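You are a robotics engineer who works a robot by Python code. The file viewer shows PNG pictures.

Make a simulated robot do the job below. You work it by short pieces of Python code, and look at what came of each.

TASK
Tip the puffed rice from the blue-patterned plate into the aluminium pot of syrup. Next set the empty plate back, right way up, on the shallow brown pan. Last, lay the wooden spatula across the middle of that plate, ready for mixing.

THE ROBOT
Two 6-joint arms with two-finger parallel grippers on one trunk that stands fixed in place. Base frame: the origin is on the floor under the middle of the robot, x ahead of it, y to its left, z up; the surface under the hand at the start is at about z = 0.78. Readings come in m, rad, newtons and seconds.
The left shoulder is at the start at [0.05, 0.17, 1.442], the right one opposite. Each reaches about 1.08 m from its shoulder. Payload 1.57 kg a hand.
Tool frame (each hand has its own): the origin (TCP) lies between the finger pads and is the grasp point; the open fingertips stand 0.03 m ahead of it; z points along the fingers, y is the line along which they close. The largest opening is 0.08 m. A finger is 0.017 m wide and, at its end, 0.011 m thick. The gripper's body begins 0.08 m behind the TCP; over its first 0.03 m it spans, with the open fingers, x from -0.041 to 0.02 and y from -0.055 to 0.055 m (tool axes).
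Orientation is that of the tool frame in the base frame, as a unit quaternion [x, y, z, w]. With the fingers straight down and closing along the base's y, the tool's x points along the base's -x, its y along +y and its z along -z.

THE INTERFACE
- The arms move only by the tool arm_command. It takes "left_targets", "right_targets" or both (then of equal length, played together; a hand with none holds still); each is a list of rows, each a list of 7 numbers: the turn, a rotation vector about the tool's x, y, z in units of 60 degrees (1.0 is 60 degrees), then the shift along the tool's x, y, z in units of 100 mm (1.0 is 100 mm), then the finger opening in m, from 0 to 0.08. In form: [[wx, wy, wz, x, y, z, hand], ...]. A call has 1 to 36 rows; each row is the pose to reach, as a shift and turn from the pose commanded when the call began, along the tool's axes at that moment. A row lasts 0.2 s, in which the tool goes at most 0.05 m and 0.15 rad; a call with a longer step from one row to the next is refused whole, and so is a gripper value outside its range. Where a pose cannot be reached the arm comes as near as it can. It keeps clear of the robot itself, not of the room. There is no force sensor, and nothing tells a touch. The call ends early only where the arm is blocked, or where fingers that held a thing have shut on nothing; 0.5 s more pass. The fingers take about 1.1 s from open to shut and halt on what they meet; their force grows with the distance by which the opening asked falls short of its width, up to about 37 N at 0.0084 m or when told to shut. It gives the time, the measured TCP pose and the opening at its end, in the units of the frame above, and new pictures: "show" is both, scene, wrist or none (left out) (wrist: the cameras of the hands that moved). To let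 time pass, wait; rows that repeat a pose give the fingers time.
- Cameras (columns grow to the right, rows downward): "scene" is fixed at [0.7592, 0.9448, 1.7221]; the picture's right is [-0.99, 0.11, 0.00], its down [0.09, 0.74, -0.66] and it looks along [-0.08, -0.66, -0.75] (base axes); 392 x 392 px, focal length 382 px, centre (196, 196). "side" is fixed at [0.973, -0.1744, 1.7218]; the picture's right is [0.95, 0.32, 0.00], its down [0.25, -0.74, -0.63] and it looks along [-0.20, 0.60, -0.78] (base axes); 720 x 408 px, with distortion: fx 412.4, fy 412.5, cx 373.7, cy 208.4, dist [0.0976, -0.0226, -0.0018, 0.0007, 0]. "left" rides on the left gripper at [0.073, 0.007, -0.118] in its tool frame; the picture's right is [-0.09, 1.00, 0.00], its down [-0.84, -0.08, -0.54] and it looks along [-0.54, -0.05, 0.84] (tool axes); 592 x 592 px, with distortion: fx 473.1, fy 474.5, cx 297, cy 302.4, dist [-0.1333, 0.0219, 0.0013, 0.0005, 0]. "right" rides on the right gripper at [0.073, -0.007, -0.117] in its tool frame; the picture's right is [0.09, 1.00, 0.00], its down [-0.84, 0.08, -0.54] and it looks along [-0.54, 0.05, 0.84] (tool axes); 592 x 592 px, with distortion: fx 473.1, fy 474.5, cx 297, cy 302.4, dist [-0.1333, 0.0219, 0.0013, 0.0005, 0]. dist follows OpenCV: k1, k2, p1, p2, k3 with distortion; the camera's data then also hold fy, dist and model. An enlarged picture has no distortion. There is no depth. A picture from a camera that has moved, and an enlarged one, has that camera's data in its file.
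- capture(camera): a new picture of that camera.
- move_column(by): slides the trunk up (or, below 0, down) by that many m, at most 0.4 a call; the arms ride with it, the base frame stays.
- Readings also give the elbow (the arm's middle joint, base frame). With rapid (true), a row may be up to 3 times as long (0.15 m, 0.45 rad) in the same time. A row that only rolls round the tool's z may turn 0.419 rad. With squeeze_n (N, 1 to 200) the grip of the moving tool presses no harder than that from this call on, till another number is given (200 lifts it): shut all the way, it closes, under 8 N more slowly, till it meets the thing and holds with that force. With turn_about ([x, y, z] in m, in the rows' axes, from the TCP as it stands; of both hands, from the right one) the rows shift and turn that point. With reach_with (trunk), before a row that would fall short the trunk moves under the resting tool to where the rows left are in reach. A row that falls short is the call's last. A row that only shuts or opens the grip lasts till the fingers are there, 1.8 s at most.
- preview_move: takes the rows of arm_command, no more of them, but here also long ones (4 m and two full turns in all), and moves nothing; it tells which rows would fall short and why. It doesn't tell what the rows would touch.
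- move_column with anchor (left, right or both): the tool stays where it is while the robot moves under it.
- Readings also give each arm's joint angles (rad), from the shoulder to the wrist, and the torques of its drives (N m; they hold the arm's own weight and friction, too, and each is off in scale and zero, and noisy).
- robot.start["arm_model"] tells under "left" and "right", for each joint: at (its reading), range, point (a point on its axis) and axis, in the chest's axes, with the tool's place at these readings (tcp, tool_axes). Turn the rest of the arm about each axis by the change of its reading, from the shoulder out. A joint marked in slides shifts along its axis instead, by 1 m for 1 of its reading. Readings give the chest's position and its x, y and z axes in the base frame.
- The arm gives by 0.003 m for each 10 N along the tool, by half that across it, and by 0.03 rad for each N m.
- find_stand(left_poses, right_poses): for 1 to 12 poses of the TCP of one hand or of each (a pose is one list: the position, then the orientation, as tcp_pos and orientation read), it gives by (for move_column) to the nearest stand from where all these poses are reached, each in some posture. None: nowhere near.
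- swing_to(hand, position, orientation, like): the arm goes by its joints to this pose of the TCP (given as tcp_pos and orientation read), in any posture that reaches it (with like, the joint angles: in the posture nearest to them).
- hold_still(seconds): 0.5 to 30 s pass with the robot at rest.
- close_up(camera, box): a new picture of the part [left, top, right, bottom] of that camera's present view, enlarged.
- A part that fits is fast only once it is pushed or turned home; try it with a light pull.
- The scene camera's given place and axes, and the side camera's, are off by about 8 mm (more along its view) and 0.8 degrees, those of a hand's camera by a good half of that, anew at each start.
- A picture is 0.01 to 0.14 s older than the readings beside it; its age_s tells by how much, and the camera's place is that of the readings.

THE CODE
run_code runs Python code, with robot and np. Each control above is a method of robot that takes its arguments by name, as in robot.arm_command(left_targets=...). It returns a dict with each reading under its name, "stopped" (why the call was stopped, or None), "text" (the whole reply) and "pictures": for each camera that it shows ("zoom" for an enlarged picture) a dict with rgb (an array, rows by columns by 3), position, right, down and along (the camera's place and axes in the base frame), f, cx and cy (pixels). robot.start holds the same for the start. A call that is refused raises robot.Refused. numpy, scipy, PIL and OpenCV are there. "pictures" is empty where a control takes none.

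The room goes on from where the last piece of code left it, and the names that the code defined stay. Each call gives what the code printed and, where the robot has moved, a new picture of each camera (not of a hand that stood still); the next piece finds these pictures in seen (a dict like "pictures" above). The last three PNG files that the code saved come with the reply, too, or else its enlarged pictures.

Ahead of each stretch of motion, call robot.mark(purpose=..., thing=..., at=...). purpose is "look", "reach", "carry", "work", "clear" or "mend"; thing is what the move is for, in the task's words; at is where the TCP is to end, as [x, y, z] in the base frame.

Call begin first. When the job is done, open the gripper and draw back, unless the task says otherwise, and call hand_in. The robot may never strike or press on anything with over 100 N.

Request:
begin()

```text
The code runs in /workdir/runs/start0.
t: 0.0
left_tcp_pos: [0.4795, 0.5766, 1.2223]
left_orientation: [0.0, 1.0, 0.001, 0.0]
left_width: 0.08
left_joint angles: [0.757, 0.0, 0.096, 0.096, 0.0, -1.571, -0.757]
left_joint torques: [-0.12, 0.04, 0.06, 0.02, 0.0, 0.01, 0.0]
left_elbow: [0.4058, 0.5071, 1.4424]
right_tcp_pos: [0.7395, 0.0491, 1.2208]
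right_orientation: [0.0, 1.0, -0.001, -0.001]
right_width: 0.0799
right_joint angles: [-0.305, 0.0, 0.147, 0.176, 0.0, -1.571, 0.305]
right_joint torques: [-0.02, 0.07, -0.18, 0.19, -0.01, -0.02, 0.0]
right_elbow: [0.6417, 0.0188, 1.4417]
trunk travel left (down, up): [-0.947, 0.023]
chest position: [0.001, 0.0014, 1.4417]
chest axes: [[1.0, 0.0, -0.0005], [0.0, 1.0, -0.0009], [0.0005, 0.0009, 1.0]]
at 0 s; pictures: scene, right, left, side
```

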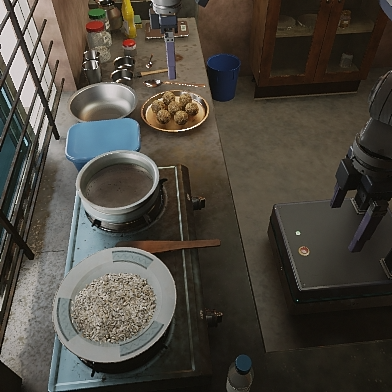

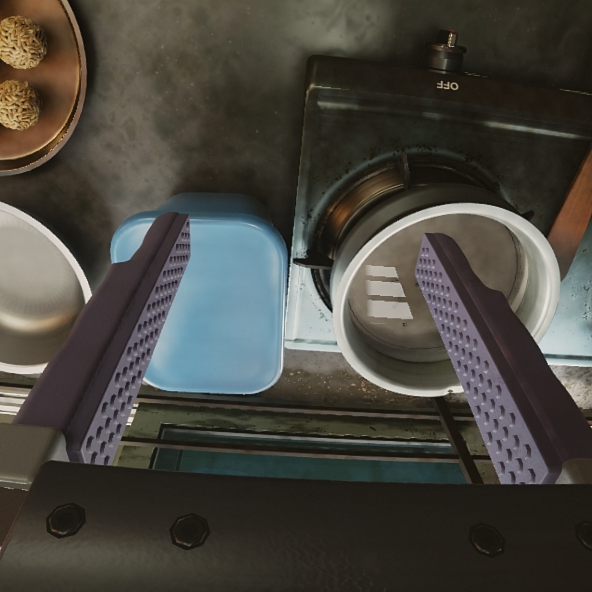

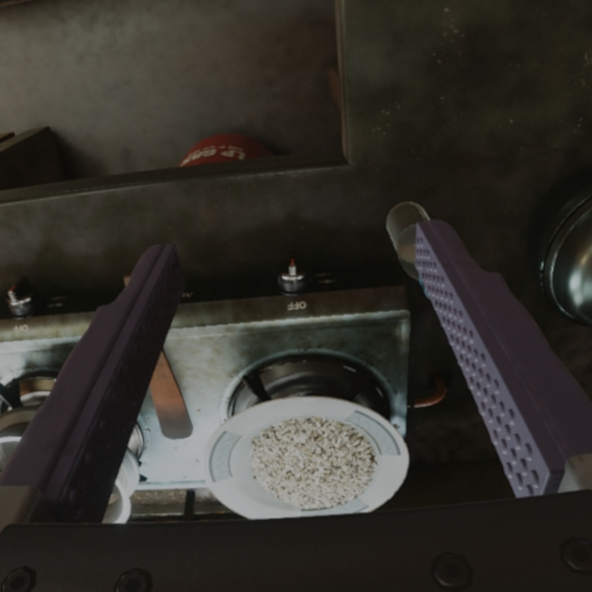

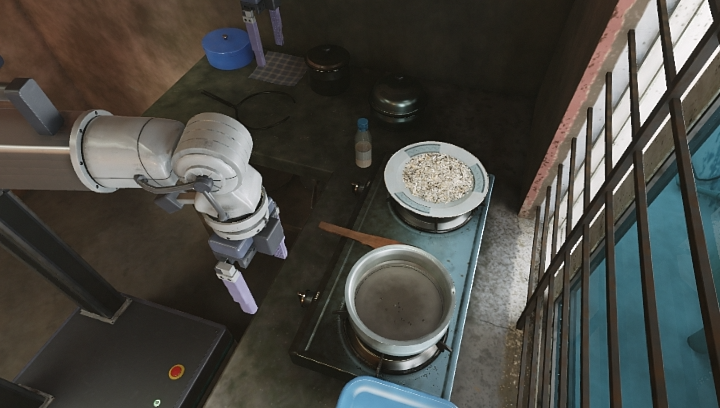

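```python
import json
print(robot.start.keys())
print(robot.start['arm_model'])
for k,v in robot.start['pictures'].items():
    print(k,{a:b for a,b in v.items() if a!='rgb'})
from PIL import Image
z1=robot.close_up(camera='scene',box=[40,230,200,390])
z2=robot.close_up(camera='side',box=[370,120,510,260])
z3=robot.close_up(camera='left',box=[180,320,430,570])
for z in (z1,z2,z3):
    p=z['pictures']['zoom']; print(p['rgb'].shape,{a:b for a,b in p.items() if a!='rgb'})
```

```text
dict_keys(['stopped', 'text', 't', 'left_tcp_pos', 'left_orientation', 'left_width', 'left_joint angles', 'left_joint torques', 'left_elbow', 'right_tcp_pos', 'right_orientation', 'right_width', 'right_joint angles', 'right_joint torques', 'right_elbow', 'trunk travel left (down, up)', 'chest position', 'chest axes', 'pictures', 'arm_model'])
{'left': {'at': [0.7573, 0.0, 0.09529, 0.09529, -0.00035, -1.57062, -0.75712], 'range': [[-1.8675, 1.8675], [0.0, 0.0], [0.0, 0.24435], [0.0, 0.24435], [-2.86234, 2.86234], [-2.00713, 2.00713], [-3.00197, 3.00197]], 'point': [[0.0494, 0.1688, -0.1092], [0.0493, 0.1688, 0.0008], [0.3221, 0.4266, 0.0012], [0.4059, 0.5058, 0.0013], [0.4059, 0.5058, 0.0013], [0.4786, 0.5744, 0.0014], [0.4786, 0.5745, -0.0636]], 'axis': [[-0.0005, -0.0009, 1.0], [0.0, 0.0, 0.0], [0.7267, 0.6869, 0.0009], [0.7267, 0.6869, 0.0009], [-0.7267, -0.6869, -0.0009], [0.6869, -0.7267, -0.0006], [-0.0004, -0.0012, 1.0]], 'slides': [False, False, True, True, False, False, False], 'tcp': [0.4786, 0.5747, -0.2186], 'tool_axes': [[-1.0, -0.0002, -0.0004], [-0.0002, 1.0, 0.0012], [0.0004, 0.0012, -1.0]]}, 'right': {'at': [-0.30578, 0.0, 0.14661, 0.17663, 0.0, -1.5708, 0.30578], 'range': [[-1.8675, 1.8675], [0.0, 0.0], [0.0, 0.24435], [0.0, 0.24435], [-2.86234, 2.86234], [-2.00713, 2.00713],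 [-3.00197, 3.00197]], 'point': [[0.0494, -0.1712, -0.1094], [0.0493, -0.1712, 0.0006], [0.4561, -0.0428, 0.0009], [0.6436, 0.0164, 0.001], [0.6436, 0.0164, 0.001], [0.739, 0.0465, 0.0011], [0.739, 0.0465, -0.0639]], 'axis': [[0.0005, 0.0009, -1.0], [0.0, 0.0, 0.0], [0.9536, 0.3011, 0.0007], [0.9536, 0.3011, 0.0007], [0.9536, 0.3011, 0.0007], [0.3011, -0.9536, -0.0006], [0.0005, 0.0008, -1.0]], 'slides': [False, False, True, True, False, False, False], 'tcp': [0.7391, 0.0467, -0.2189], 'tool_axes': [[-1.0, 0.0, -0.0005], [0.0, 1.0, 0.0008], [0.0005, 0.0008, -1.0]]}}
scene {'position': array([0.7592, 0.9448, 1.7221]), 'right': array([-0.9935,  0.1137,  0.    ]), 'down': array([ 0.0851,  0.7431, -0.6638]), 'along': array([-0.0755, -0.6595, -0.7479]), 'f': 382.0, 'cx': 196.0, 'cy': 196.0, 'age_s': 0.117}
right {'position': array([0.6681, 0.042 , 1.338 ]), 'right': array([-9.310e-02,  9.956e-01, -3.000e-04]), 'down': array([0.8374, 0.0784, 0.5408]), 'along': array([ 0.5384,  0.0501, -0.8412]), 'f': 473.1, 'cx': 297.0, 'cy': 302.4, 'fy': 474.5, 'dist': array([-0.1333,  0.0219,  0.0013,  0.0005,  0.    ]), 'model': 'radial', 'age_s': 0.1}
left {'position': array([0.4068, 0.5824, 1.3396]), 'right': array([ 9.220e-02,  9.958e-01, -4.000e-04]), 'down': array([ 0.8366, -0.0773,  0.5424]), 'along': array([ 0.5401, -0.0503, -0.8401]), 'f': 473.1, 'cx': 297.0, 'cy': 302.4, 'fy': 474.5, 'dist': array([-0.1333,  0.0219,  0.0013,  0.0005,  0.    ]), 'model': 'radial', 'age_s': 0.119}
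side {'position': array([ 0.973 , -0.1744,  1.7218]), 'right': array([0.9477, 0.3193, 0.    ]), 'down': array([ 0.2482, -0.7366, -0.6291]), 'along': array([-0.2009,  0.5962, -0.7773]), 'f': 412.4, 'cx': 373.7, 'cy': 208.4, 'fy': 412.5, 'dist': array([ 0.0976, -0.0226, -0.0018,  0.0007,  0.    ]), 'model': 'radial', 'age_s': 0.103}
(392, 392, 3) {'position': array([0.7592, 0.9448, 1.7221]), 'right': array([-0.9935,  0.1137,  0.    ]), 'down': array([ 0.0851,  0.7431, -0.6638]), 'along': array([-0.0755, -0.6595, -0.7479]), 'f': 935.9, 'cx': 382.2, 'cy': -83.3, 'age_s': 0.117}
(411, 720, 3) {'position': array([ 0.973 , -0.1744,  1.7218]), 'right': array([0.9477, 0.3193, 0.    ]), 'down': array([ 0.2482, -0.7366, -0.6291]), 'along': array([-0.2009,  0.5962, -0.7773]), 'f': 1216.6, 'cx': 166.6, 'cy': 259.2, 'age_s': 0.103}
(592, 592, 3) {'position': array([0.4068, 0.5824, 1.3396]), 'right': array([ 9.220e-02,  9.958e-01, -4.000e-04]), 'down': array([ 0.8366, -0.0773,  0.5424]), 'along': array([ 0.5401, -0.0503, -0.8401]), 'f': 1061.8, 'cx': 276.9, 'cy': -39.6, 'age_s': 0.119}
at 0 s; pictures: 002_zoom.png, 003_zoom.png, 004_zoom.png
```

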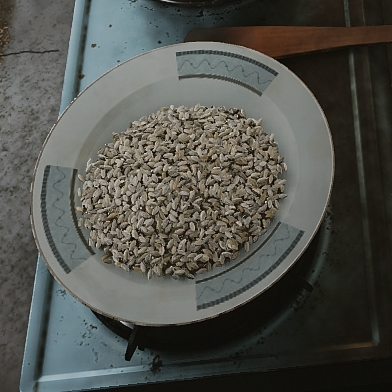

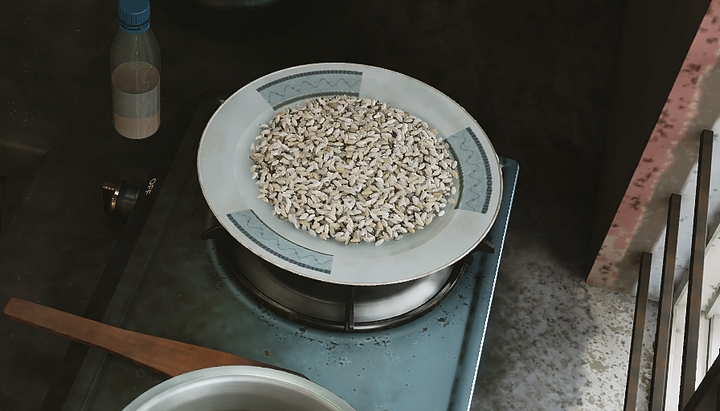

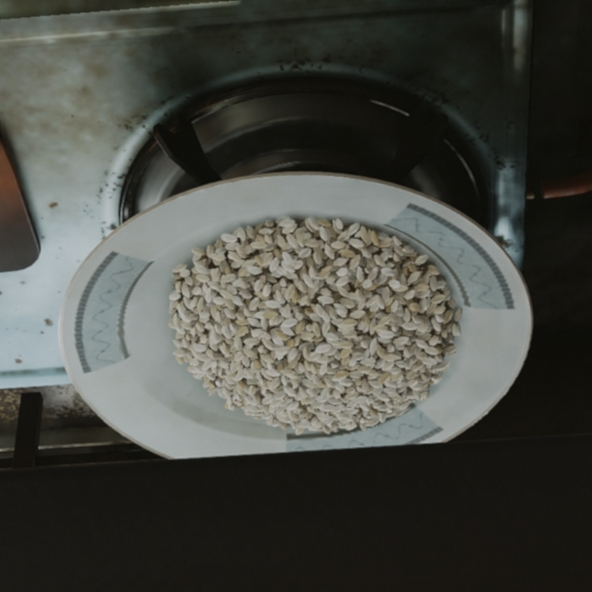

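```python
import cv2
from scipy.spatial.transform import Rotation as R
from scipy.optimize import least_squares
def K_(c): return np.array([[c['f'],0,c['cx']],[0,c.get('fy',c['f']),c['cy']],[0,0,1.]])
def Rc_(c): return np.array([c['right'],c['down'],c['along']])
def proj(c,P):
    P=np.atleast_2d(np.array(P,float)); Q=(P-c['position'])@Rc_(c).T
    d=np.array(c.get('dist',np.zeros(5)),float)
    uv,_=cv2.projectPoints(Q.reshape(-1,1,3),np.zeros(3),np.zeros(3),K_(c),d)
    return uv.reshape(-1,2)
def ray(c,uv):
    uv=np.atleast_2d(np.array(uv,float))
    d=np.array(c.get('dist',np.zeros(5)),float)
    n=cv2.undistortPoints(uv.reshape(-1,1,2),K_(c),d).reshape(-1,2)
    v=np.c_[n,np.ones(len(n))]@Rc_(c)
    return v/np.linalg.norm(v,axis=1,keepdims=True)
def atz(c,uv,z):
    v=ray(c,uv); t=(z-c['position'][2])/v[:,2]
    return c['position']+v*t[:,None]
def tri(obs):
    A=np.zeros((3,3));b=np.zeros(3)
    for c,uv in obs:
        v=ray(c,uv)[0];M=np.eye(3)-np.outer(v,v);A+=M;b+=M@c['position']
    P=np.linalg.solve(A,b)
    return P,[np.linalg.norm(np.cross(P-c['position'],ray(c,uv)[0])) for c,uv in obs]
def save(img,name,scale=1,gamma=1):
    a=(255*(img/255.)**gamma).astype(np.uint8)
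    if scale!=1: a=cv2.resize(a,None,fx=scale,fy=scale,interpolation=cv2.INTER_CUBIC)
    Image.fromarray(a).save(name)
def zoom(cam,box): return robot.close_up(camera=cam,box=box)['pictures']['zoom']
P0=robot.start['pictures']
Zs=z1['pictures']['zoom'];Zd=z2['pictures']['zoom'];Zl=z3['pictures']['zoom']
save(Zs['rgb'],'a.png',2.5,0.55);save(Zd['rgb'],'b.png',1.7,0.55);save(Zl['rgb'],'c.png',1.7,0.55)
```

```text
at 0 s; pictures: a.png, b.png, c.png
```

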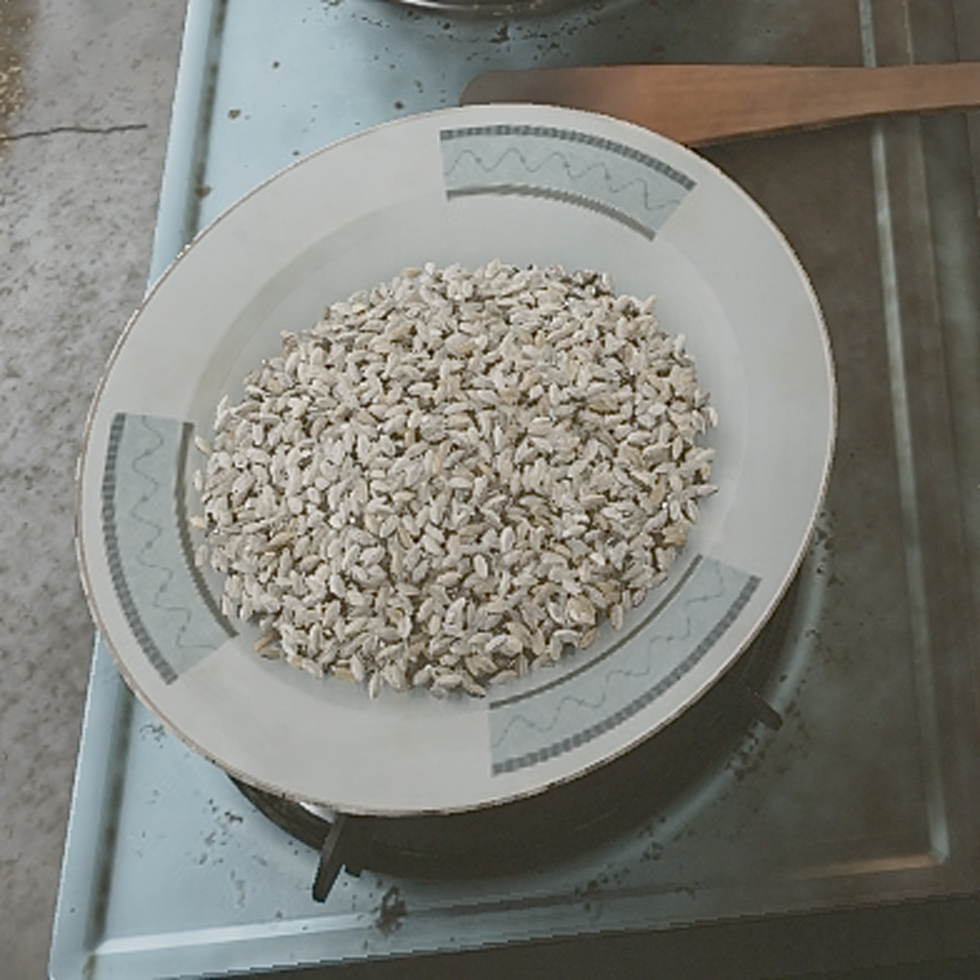

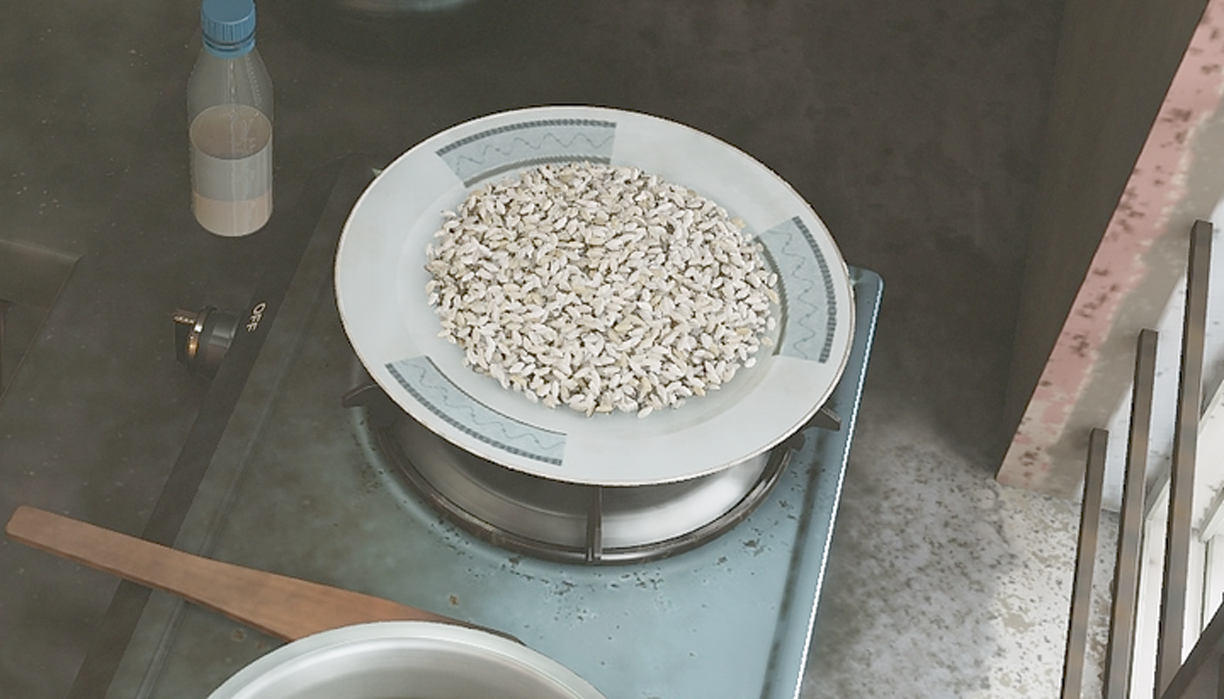

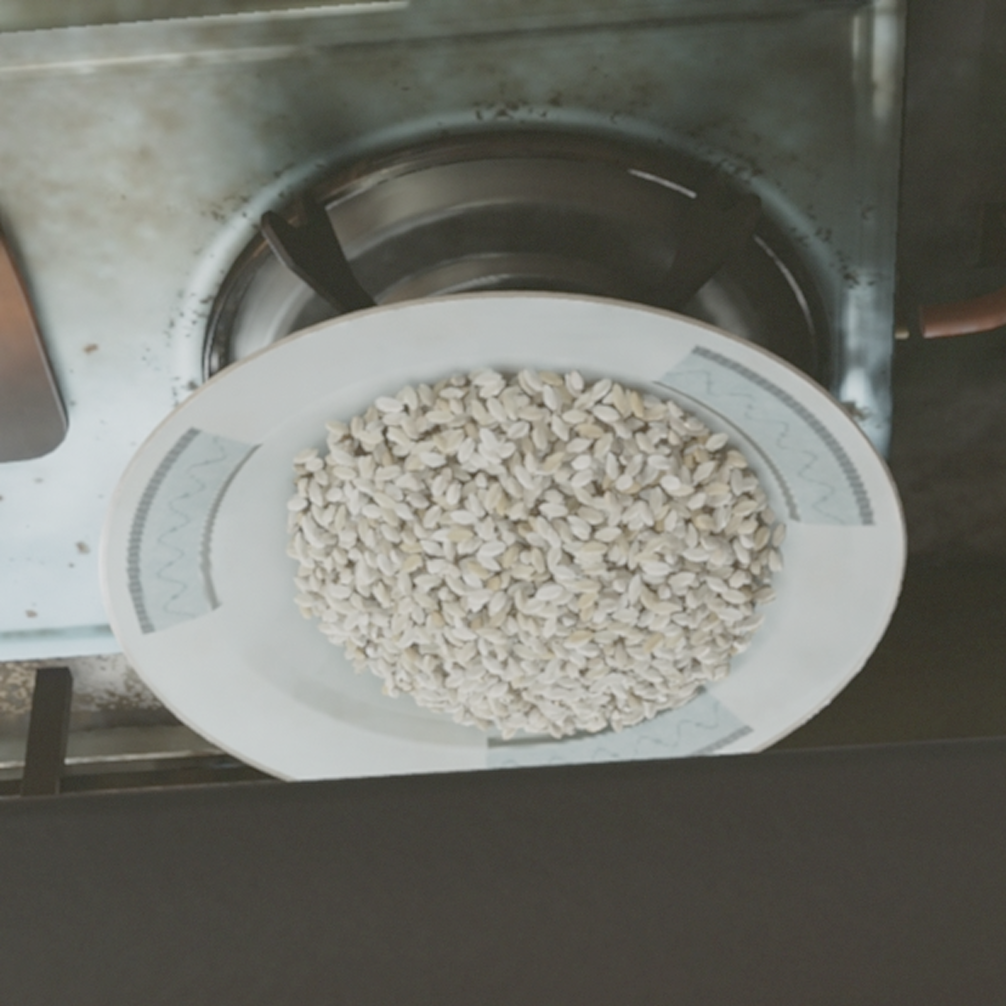

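```python
def s(uv,k): return (np.array(uv,float)+0.5)/k-0.5
feat={
'Ao+':[(Zs,s((441,131),2.5)),(Zd,s((561,466),1.7)),(Zl,s((144,634),1.7))],
'Ao-':[(Zs,s((696,185),2.5)),(Zd,s((385,366),1.7)),(Zl,s((191,428),1.7))],
'Ai+':[(Zs,s((447,198),2.5)),(Zd,s((567,434),1.7)),(Zl,s((219,607),1.7))],
'Ai-':[(Zs,s((654,240),2.5)),(Zd,s((426,356),1.7)),(Zl,s((261,445),1.7))],
'Bo-':[(Zs,s((761,578),2.5)),(Zd,s((436,153),1.7)),(Zl,s((697,346),1.7))],
'Bo+':[(Zs,s((493,775),2.5)),(Zd,s((616,121),1.7)),(Zl,s((874,525),1.7))],
'Bi-':[(Zs,s((697,556),2.5)),(Zd,s((467,187),1.7)),(Zl,s((655,383),1.7))],
'Bi+':[(Zs,s((489,704),2.5)),(Zd,s((611,164),1.7)),(Zl,s((791,520),1.7))],
'Co-':[(Zs,s((116,413),2.5)),(Zd,s((826,363),1.7))],
'Co+':[(Zs,s((167,685),2.5)),(Zd,s((798,216),1.7)),(Zl,s((752,730),1.7))],
'Ci-':[(Zs,s((193,424),2.5)),(Zd,s((773,355),1.7)),(Zl,s((487,738),1.7))],
'Ci+':[(Zs,s((237,635),2.5)),(Zd,s((755,237),1.7)),(Zl,s((705,689),1.7))],
}
np.set_printoptions(precision=4,suppress=True,linewidth=150)
for k,o in feat.items():
    P,e=tri(o);print(k,P,np.array(e))
Zs2=zoom('scene',[65,125,230,290]); Zd2=zoom('side',[290,205,480,385]); Zr2=zoom('right',[280,20,592,420])
save(Zs2['rgb'],'a.png',2.5,0.6);save(Zd2['rgb'],'b.png',2,0.6);save(Zr2['rgb'],'c.png',1.7,0.6)
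```

```text
Ao+ [0.9021 0.4298 0.97  ] [0.0042 0.0031 0.0017]
Ao- [0.807  0.4632 0.9697] [0.0049 0.0031 0.0029]
Ai+ [0.8999 0.4547 0.9631] [0.0039 0.0028 0.0019]
Ai- [0.8232 0.4811 0.9634] [0.0045 0.0026 0.0028]
Bo- [0.7903 0.6151 0.9674] [0.0044 0.0017 0.0039]
Bo+ [0.8761 0.669  0.9666] [0.0035 0.0016 0.0042]
Bi- [0.8114 0.6025 0.9608] [0.0041 0.0015 0.0035]
Bi+ [0.8796 0.6439 0.9594] [0.0037 0.0015 0.0038]
Co- [1.0095 0.5337 0.9671] [0.0019 0.0019]
Co+ [0.9809 0.6293 0.9661] [0.0025 0.0015 0.0031]
Ci- [0.9844 0.5359 0.9609] [0.0024 0.002  0.0017]
Ci+ [0.9621 0.6133 0.9612] [0.0028 0.0012 0.0025]
at 0 s; pictures: a.png, b.png, c.png
```

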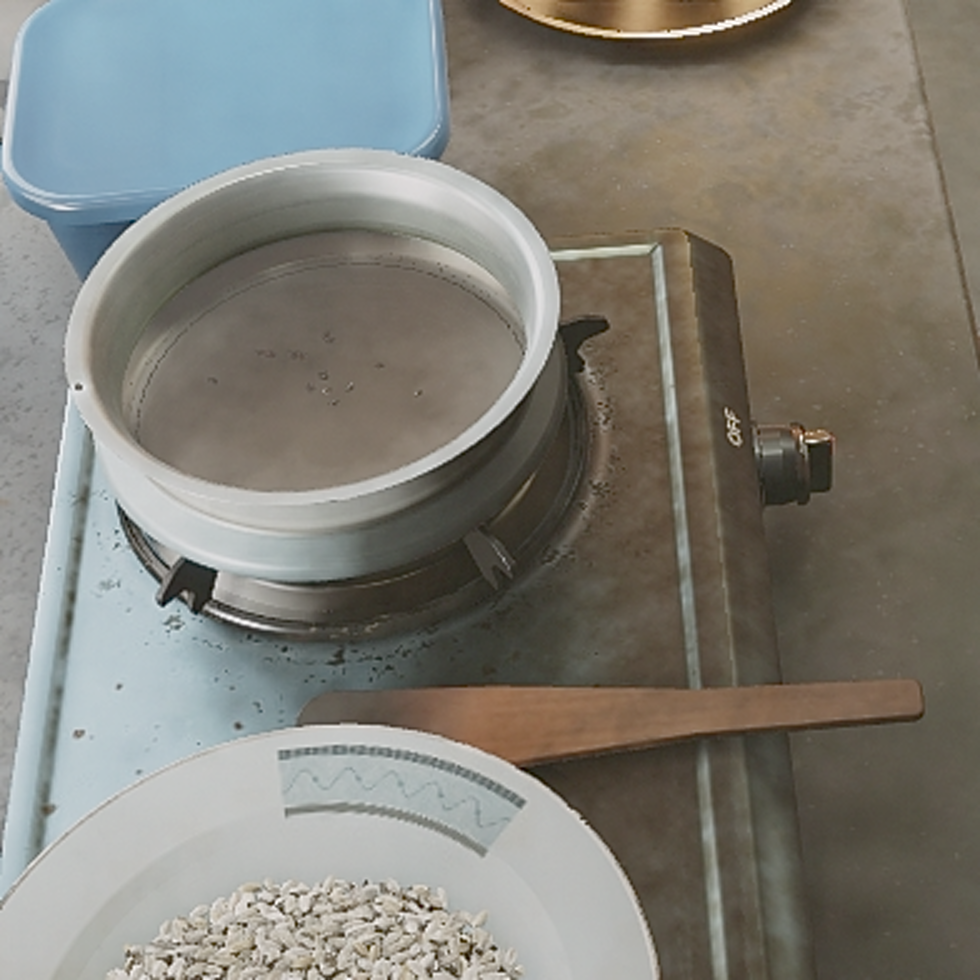

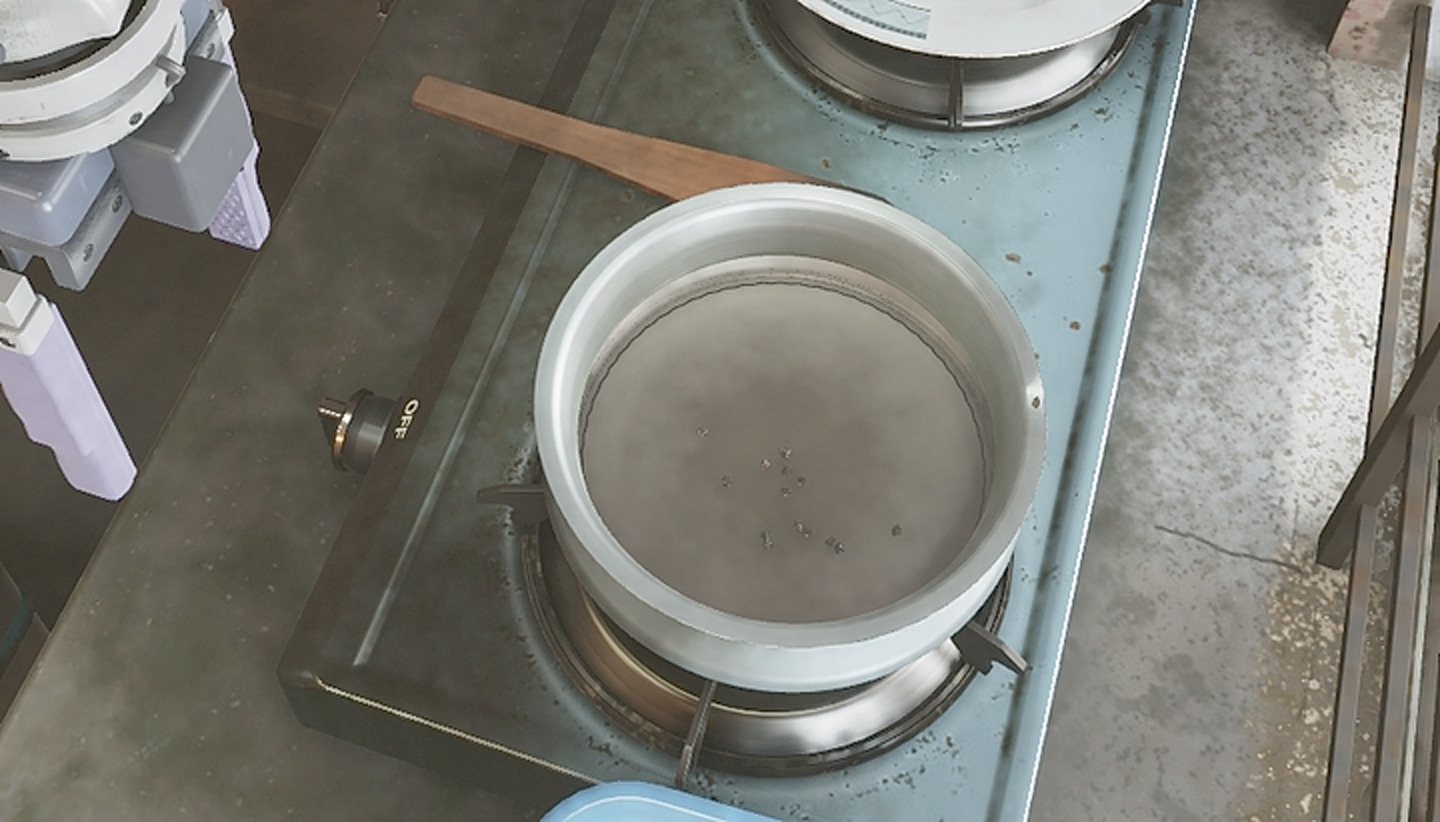

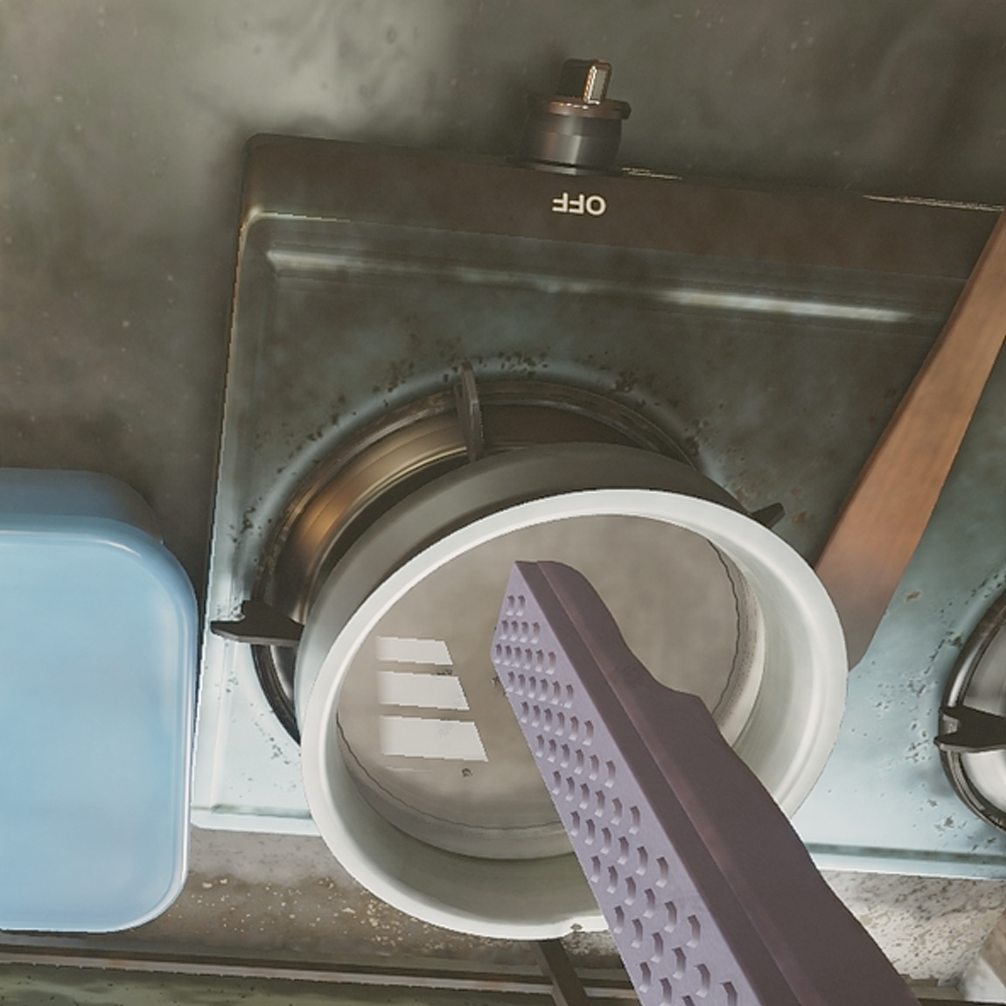

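```python
Zs3=zoom('scene',[312,180,392,260]); Zd3=zoom('side',[215,0,325,75]); Zs4=zoom('scene',[130,15,205,90])
save(Zs3['rgb'],'a.png',2,0.5);save(Zd3['rgb'],'b.png',1.5,0.5);save(Zs4['rgb'],'c.png',2,0.6)
```

```text
at 0 s; pictures: a.png, b.png, c.png
```

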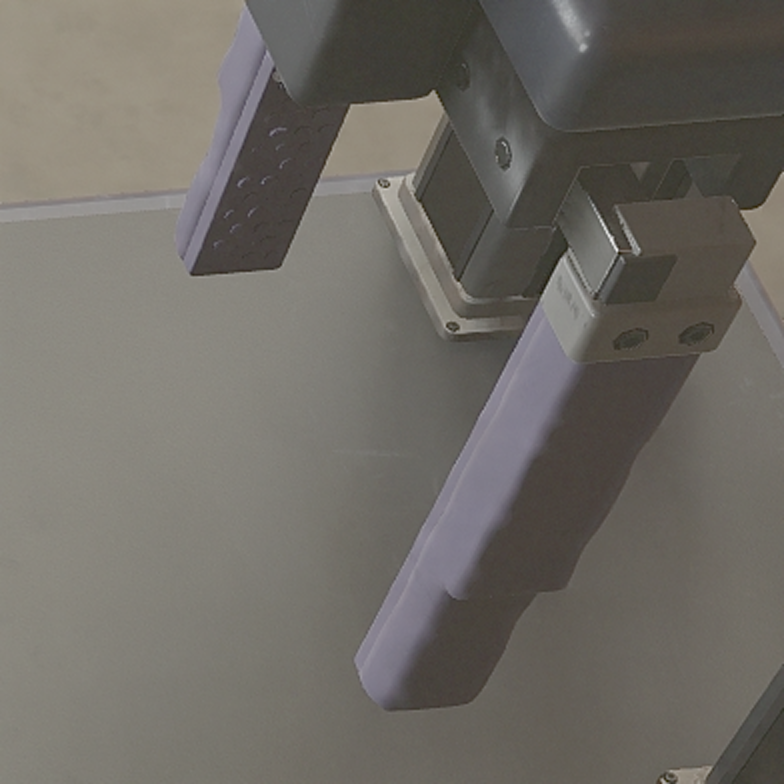

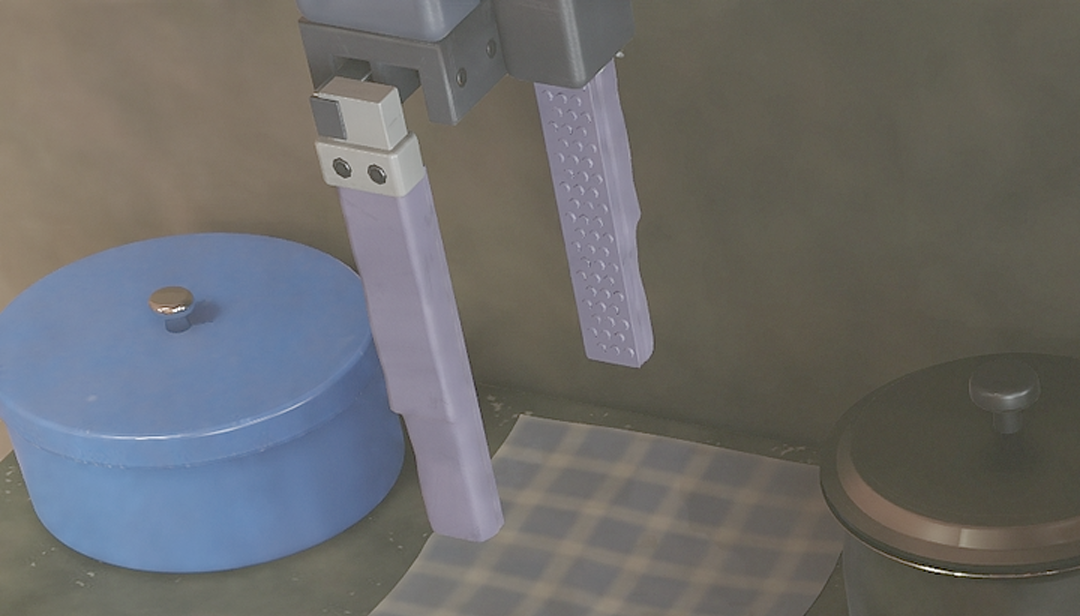

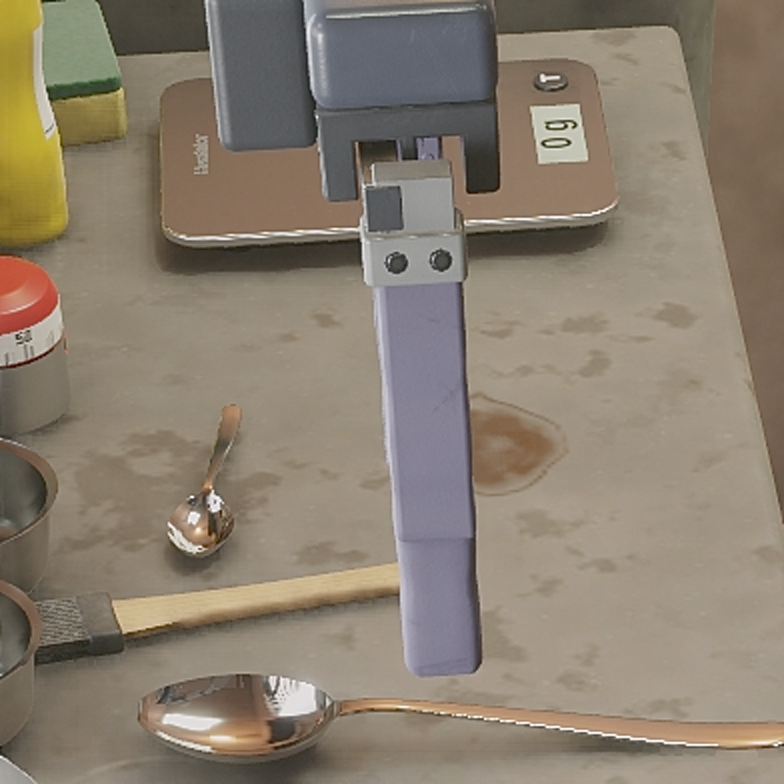

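```python
save(P0['left']['rgb'],'a.png',2,0.5);save(P0['side']['rgb'],'b.png',2.2,0.5);save(P0['scene']['rgb'],'c.png',3,0.6)
```

```text
at 0 s; pictures: a.png, b.png, c.png
```

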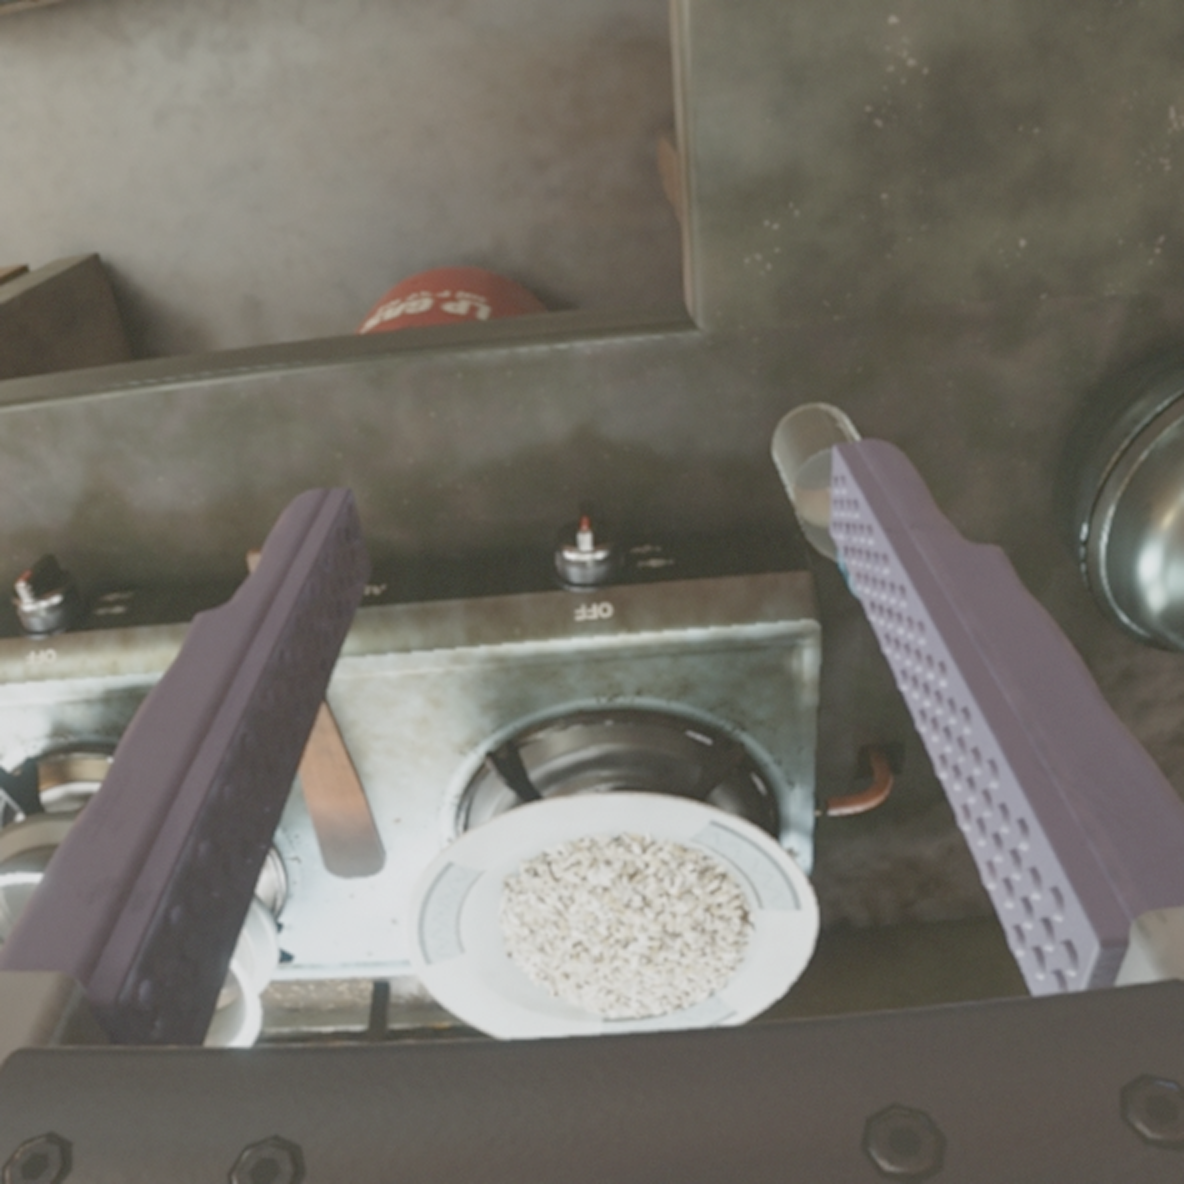

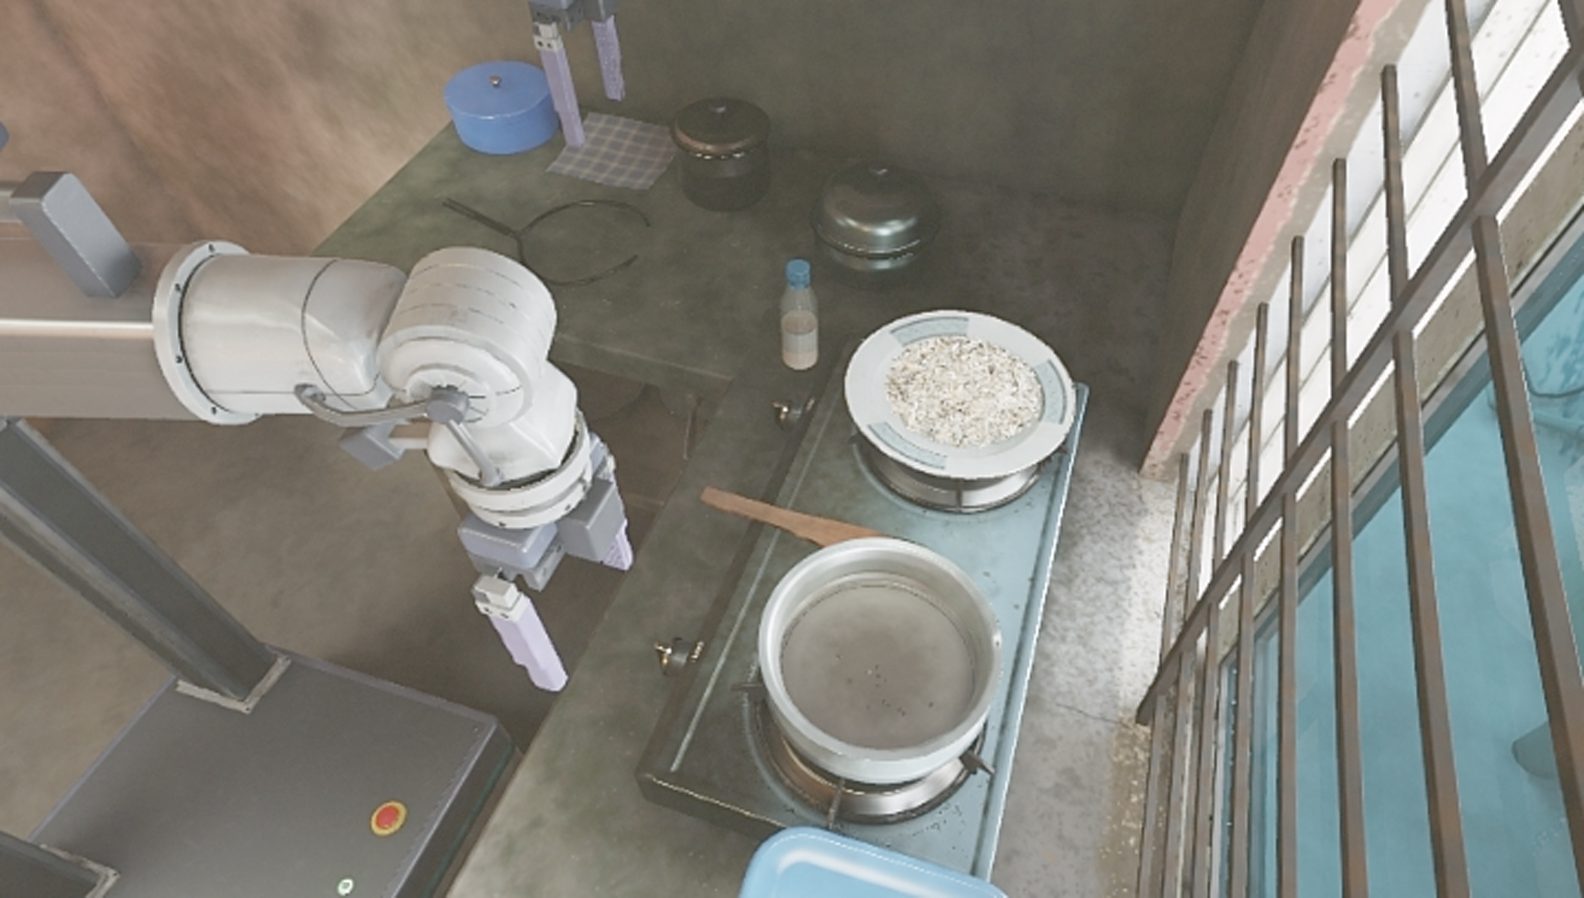

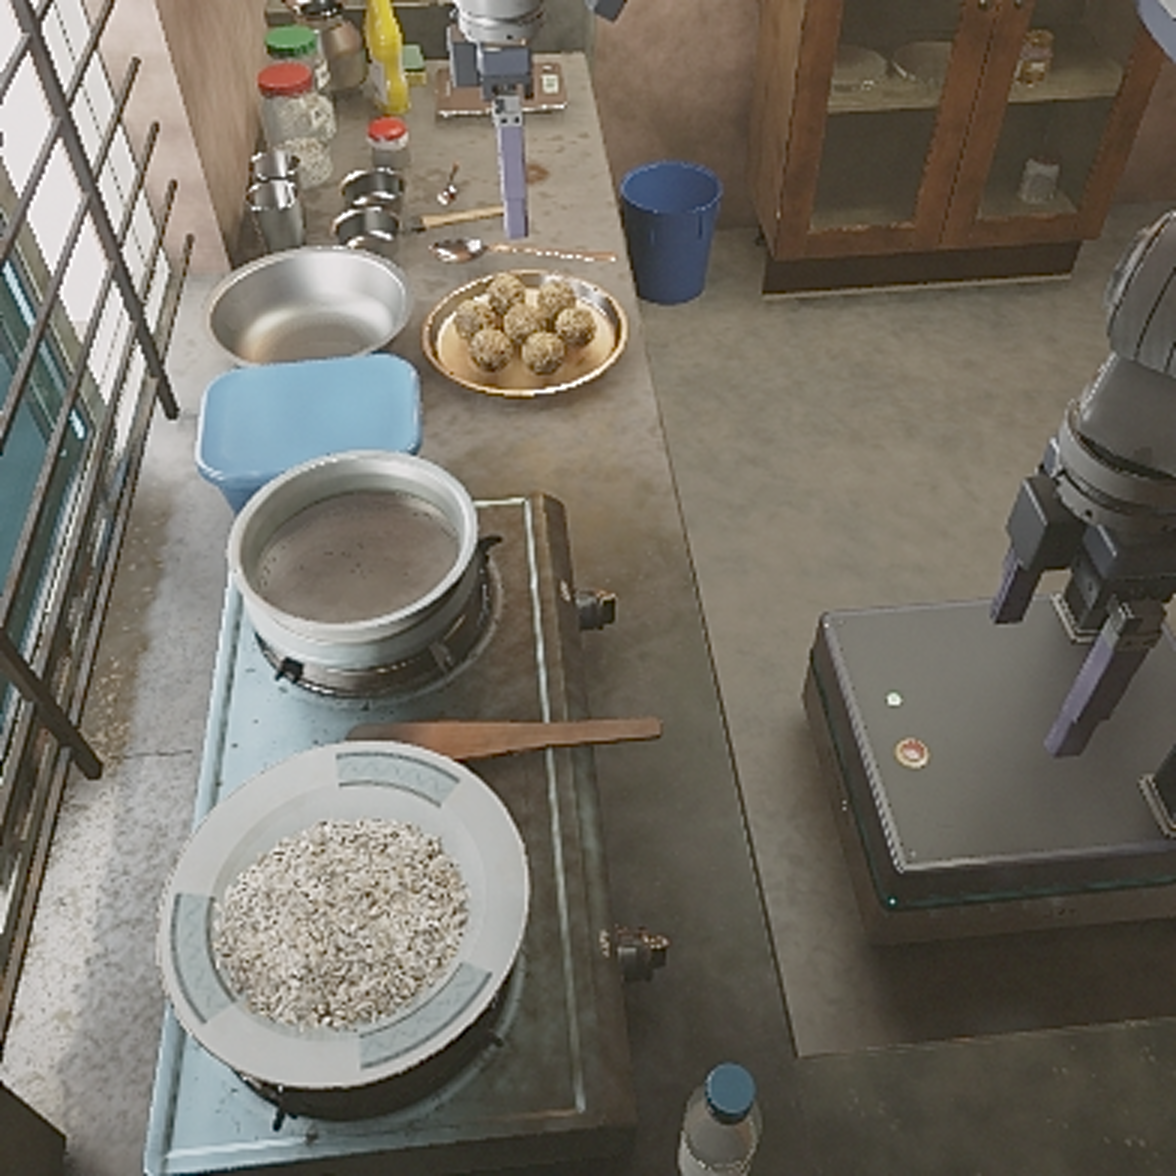

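```python
S0=robot.start
def Tof(r,h): return np.array(r[h+'_tcp_pos']),R.from_quat(r[h+'_orientation']).as_matrix()
for c,n in [(Zs,'scene'),(Zs2,'scene'),(Zs3,'scene'),(Zs4,'scene'),(Zd,'side'),(Zd2,'side'),(Zd3,'side'),(Zl,'left'),(Zr2,'right')]+[(P0[k],k) for k in P0]: c['name']=n
feat.update({
'dent':[(Zs2,s((78,387),2.5)),(Zd2,s((1035,402),2)),(Zr2,s((576,929),1.7))],
'O':[(Zs2,s((735,439),2.5)),(Zd2,s((411,406),2)),(Zr2,s((597,205),1.7)),(P0['left'],s((49,656),2))],
'sp1':[(Zs2,s((119,686),2.5)),(Zd2,s((1075,325),2))],
'sp2':[(Zs2,s((79,734),2.5)),(Zd2,s((1106,268),2))],
'sp3':[(Zd2,s((826,163),2)),(Zr2,s((913,595),1.7)),(Zl,s((91,348),1.7))],
'tv1':[(Zs2,s((607,324),2.5)),(Zd2,s((478,496),2)),(Zr2,s((466,364),1.7))],
'tv2':[(Zd2,s((680,785),2)),(Zr2,s((212,628),1.7))],
'bub':[(Zs2,s((212,381),2.5)),(Zd2,s((896,530),2)),(Zr2,s((467,773),1.7))],
'O2':[(Zd,s((259,309),1.7)),(P0['left'],s((606,610),2))],
'h-':[(Zs2,s((918,681),2.5)),(Zd2,s((411,98),2))],
'h+':[(Zs2,s((924,711),2.5)),(Zd2,s((424,74),2))],
})
tips=[('left',(-1,-1),Zs3,s((190,275),2)),('left',(1,-1),Zs3,s((280,269),2)),('left',(-1,1),Zs3,s((355,660),2)),
('left',(1,1),Zd3,s((586,357),1.5)),('left',(-1,1),Zd3,s((639,367),1.5)),
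('right',(1,1),Zd2,s((209,234),2)),('right',(-1,1),Zd2,s((257,250),2)),
('left',(1,1),P0['left'],s((834,446),2)),('left',(1,-1),P0['left'],s((350,488),2)),('left',(-1,-1),P0['left'],s((371,570),2)),
('right',(1,1),Zr2,s((516,562),1.7)),('right',(-1,1),Zr2,s((491,657),1.7)),('right',(1,-1),P0['right'],(188,214)),('right',(-1,-1),P0['right'],(190,256))]
names=['scene','side','left','right']
def adj(c,d):
    c2=dict(c);Rm=R.from_rotvec(d[:3]).as_matrix()
    c2['position']=c['position']+d[3:]
    for k in('right','down','along'):c2[k]=Rm@c[k]
    return c2
fk=list(feat)
def res(x):
    D={n:x[6*i:6*i+6] for i,n in enumerate(names)};hw,tz=x[24:26];X=x[26:].reshape(-1,3);r=[]
    for n in names:
        k=1 if n in('scene','side') else 0.55
        r+=list(D[n][:3]/(0.009*k))+list(D[n][3:]/(0.006*k))
    r+=[(hw-0.008)/0.002,(tz-0.03)/0.002]
    for i,k in enumerate(fk):
        for c,uv in feat[k]:
            r+=list((proj(adj(c,D[c['name']]),X[i])[0]-uv)/0.8)
    for h,(a,b),c,uv in tips:
        p,Rm=Tof(S0,h);P=p+Rm@np.array([a*hw,b*0.04,tz])
        r+=list((proj(adj(c,D[c['name']]),P)[0]-uv)/2.0)
    return np.array(r)
x0=np.r_[np.zeros(24),0.008,0.03,np.concatenate([tri(feat[k])[0] for k in fk])]
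sol=least_squares(res,x0,loss='soft_l1',x_scale=0.01)
D={n:sol.x[6*i:6*i+6] for i,n in enumerate(names)};print(D,sol.x[24:26]);X=dict(zip(fk,sol.x[26:].reshape(-1,3)))
for k in X:print(k,X[k])
print(np.round(sol.fun,1))
```

```text
{'scene': array([ 0.0053, -0.0084,  0.0171, -0.0008, -0.0115, -0.014 ]), 'side': array([-0.0046,  0.002 , -0.0035,  0.0065, -0.0042, -0.0025]), 'left': array([ 0.005 ,  0.0054, -0.0017,  0.0007,  0.0006, -0.0028]), 'right': array([ 0.0097, -0.0006, -0.0044,  0.0006, -0.0038,  0.0015])} [0.0081 0.0286]
Ao+ [0.9116 0.428  0.9574]
Ao- [0.8159 0.4612 0.9578]
Ai+ [0.9092 0.453  0.9506]
Ai- [0.8322 0.4793 0.9515]
Bo- [0.7981 0.614  0.9565]
Bo+ [0.884  0.6682 0.9554]
Bi- [0.8194 0.6014 0.9497]
Bi+ [0.8876 0.643  0.9483]
Co- [1.0191 0.5318 0.9556]
Co+ [0.9896 0.6288 0.9542]
Ci- [0.9938 0.5351 0.9484]
Ci+ [0.9707 0.6128 0.9497]
dent [1.0051 0.2376 0.9715]
O [0.7157 0.2004 0.8592]
sp1 [1.0161 0.3343 0.8825]
sp2 [1.0233 0.3651 0.892 ]
sp3 [0.8725 0.4022 0.8638]
tv1 [0.774  0.1514 0.8966]
tv2 [0.9024 0.0593 0.8953]
bub [0.9608 0.1878 0.9152]
O2 [0.7151 0.5627 0.8584]
h- [0.6472 0.3646 0.8759]
h+ [0.6474 0.3814 0.8768]
[  0.6  -0.9   1.9  -0.1  -1.9  -2.3  -0.5   0.2  -0.4   1.1  -0.7  -0.4   1.    1.1  -0.3   0.2   0.2  -0.9   2.   -0.1  -0.9   0.2  -1.2   0.5
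   0.1  -0.7  -0.2   0.5   0.2  -0.4  -0.6  -0.1  -0.3  -0.3   0.3  -0.4  -0.1  -0.4   0.   -0.1   0.2  -0.1  -0.   -0.1  -0.1  -0.3   0.9  -0.6
  -0.2  -0.5  -0.2   0.4  -0.3  -0.1  -0.2   0.1   0.5  -0.2  -0.    1.3   0.5   0.4   0.1   0.5   0.1  -0.3  -0.4   0.   -0.1  -0.3  -0.3   0.5
   0.4   0.1   0.   -0.    0.   -0.    0.7  -0.4   0.4   0.9   0.8   0.2   0.4   0.1  -0.1   0.5   0.2   0.4  -0.3  -0.    0.2  -0.7  -0.3  -0.4
   0.7  -0.1   0.6   0.    0.   -0.   -0.1  -0.2   0.3   0.3   0.1  -0.6   0.3   0.6 -19.8   0.1  -2.6   0.  -14.7   0.1  -3.8   0.   -0.    0.4
   0.4   0.4  -0.1  -0.2   0.1  -0.   -0.2   0.4   0.3   0.2   0.3  -0.4  -0.4  -0.2   0.9   0.4   0.1  -0.2  -0.5   0.5   0.1  -0.1  -0.2  -0.1
   0.4  -0.2   0.4   0.1  -0.1   0.   -0.1  -0.    0.3   0.6   0.1   0.3  -0.4  -1.4  -0.1  -0.1  -0.4  -0.3  -0.1   0.6  -0.7  -0.   -0.5   0.1
   0.5   0.1   0.4   0.4  -0.5  -0.3  -0.3  -0.3   0.7   0.1   0.3   0.7]
at 0 s; pictures: none, as the robot has not moved
```

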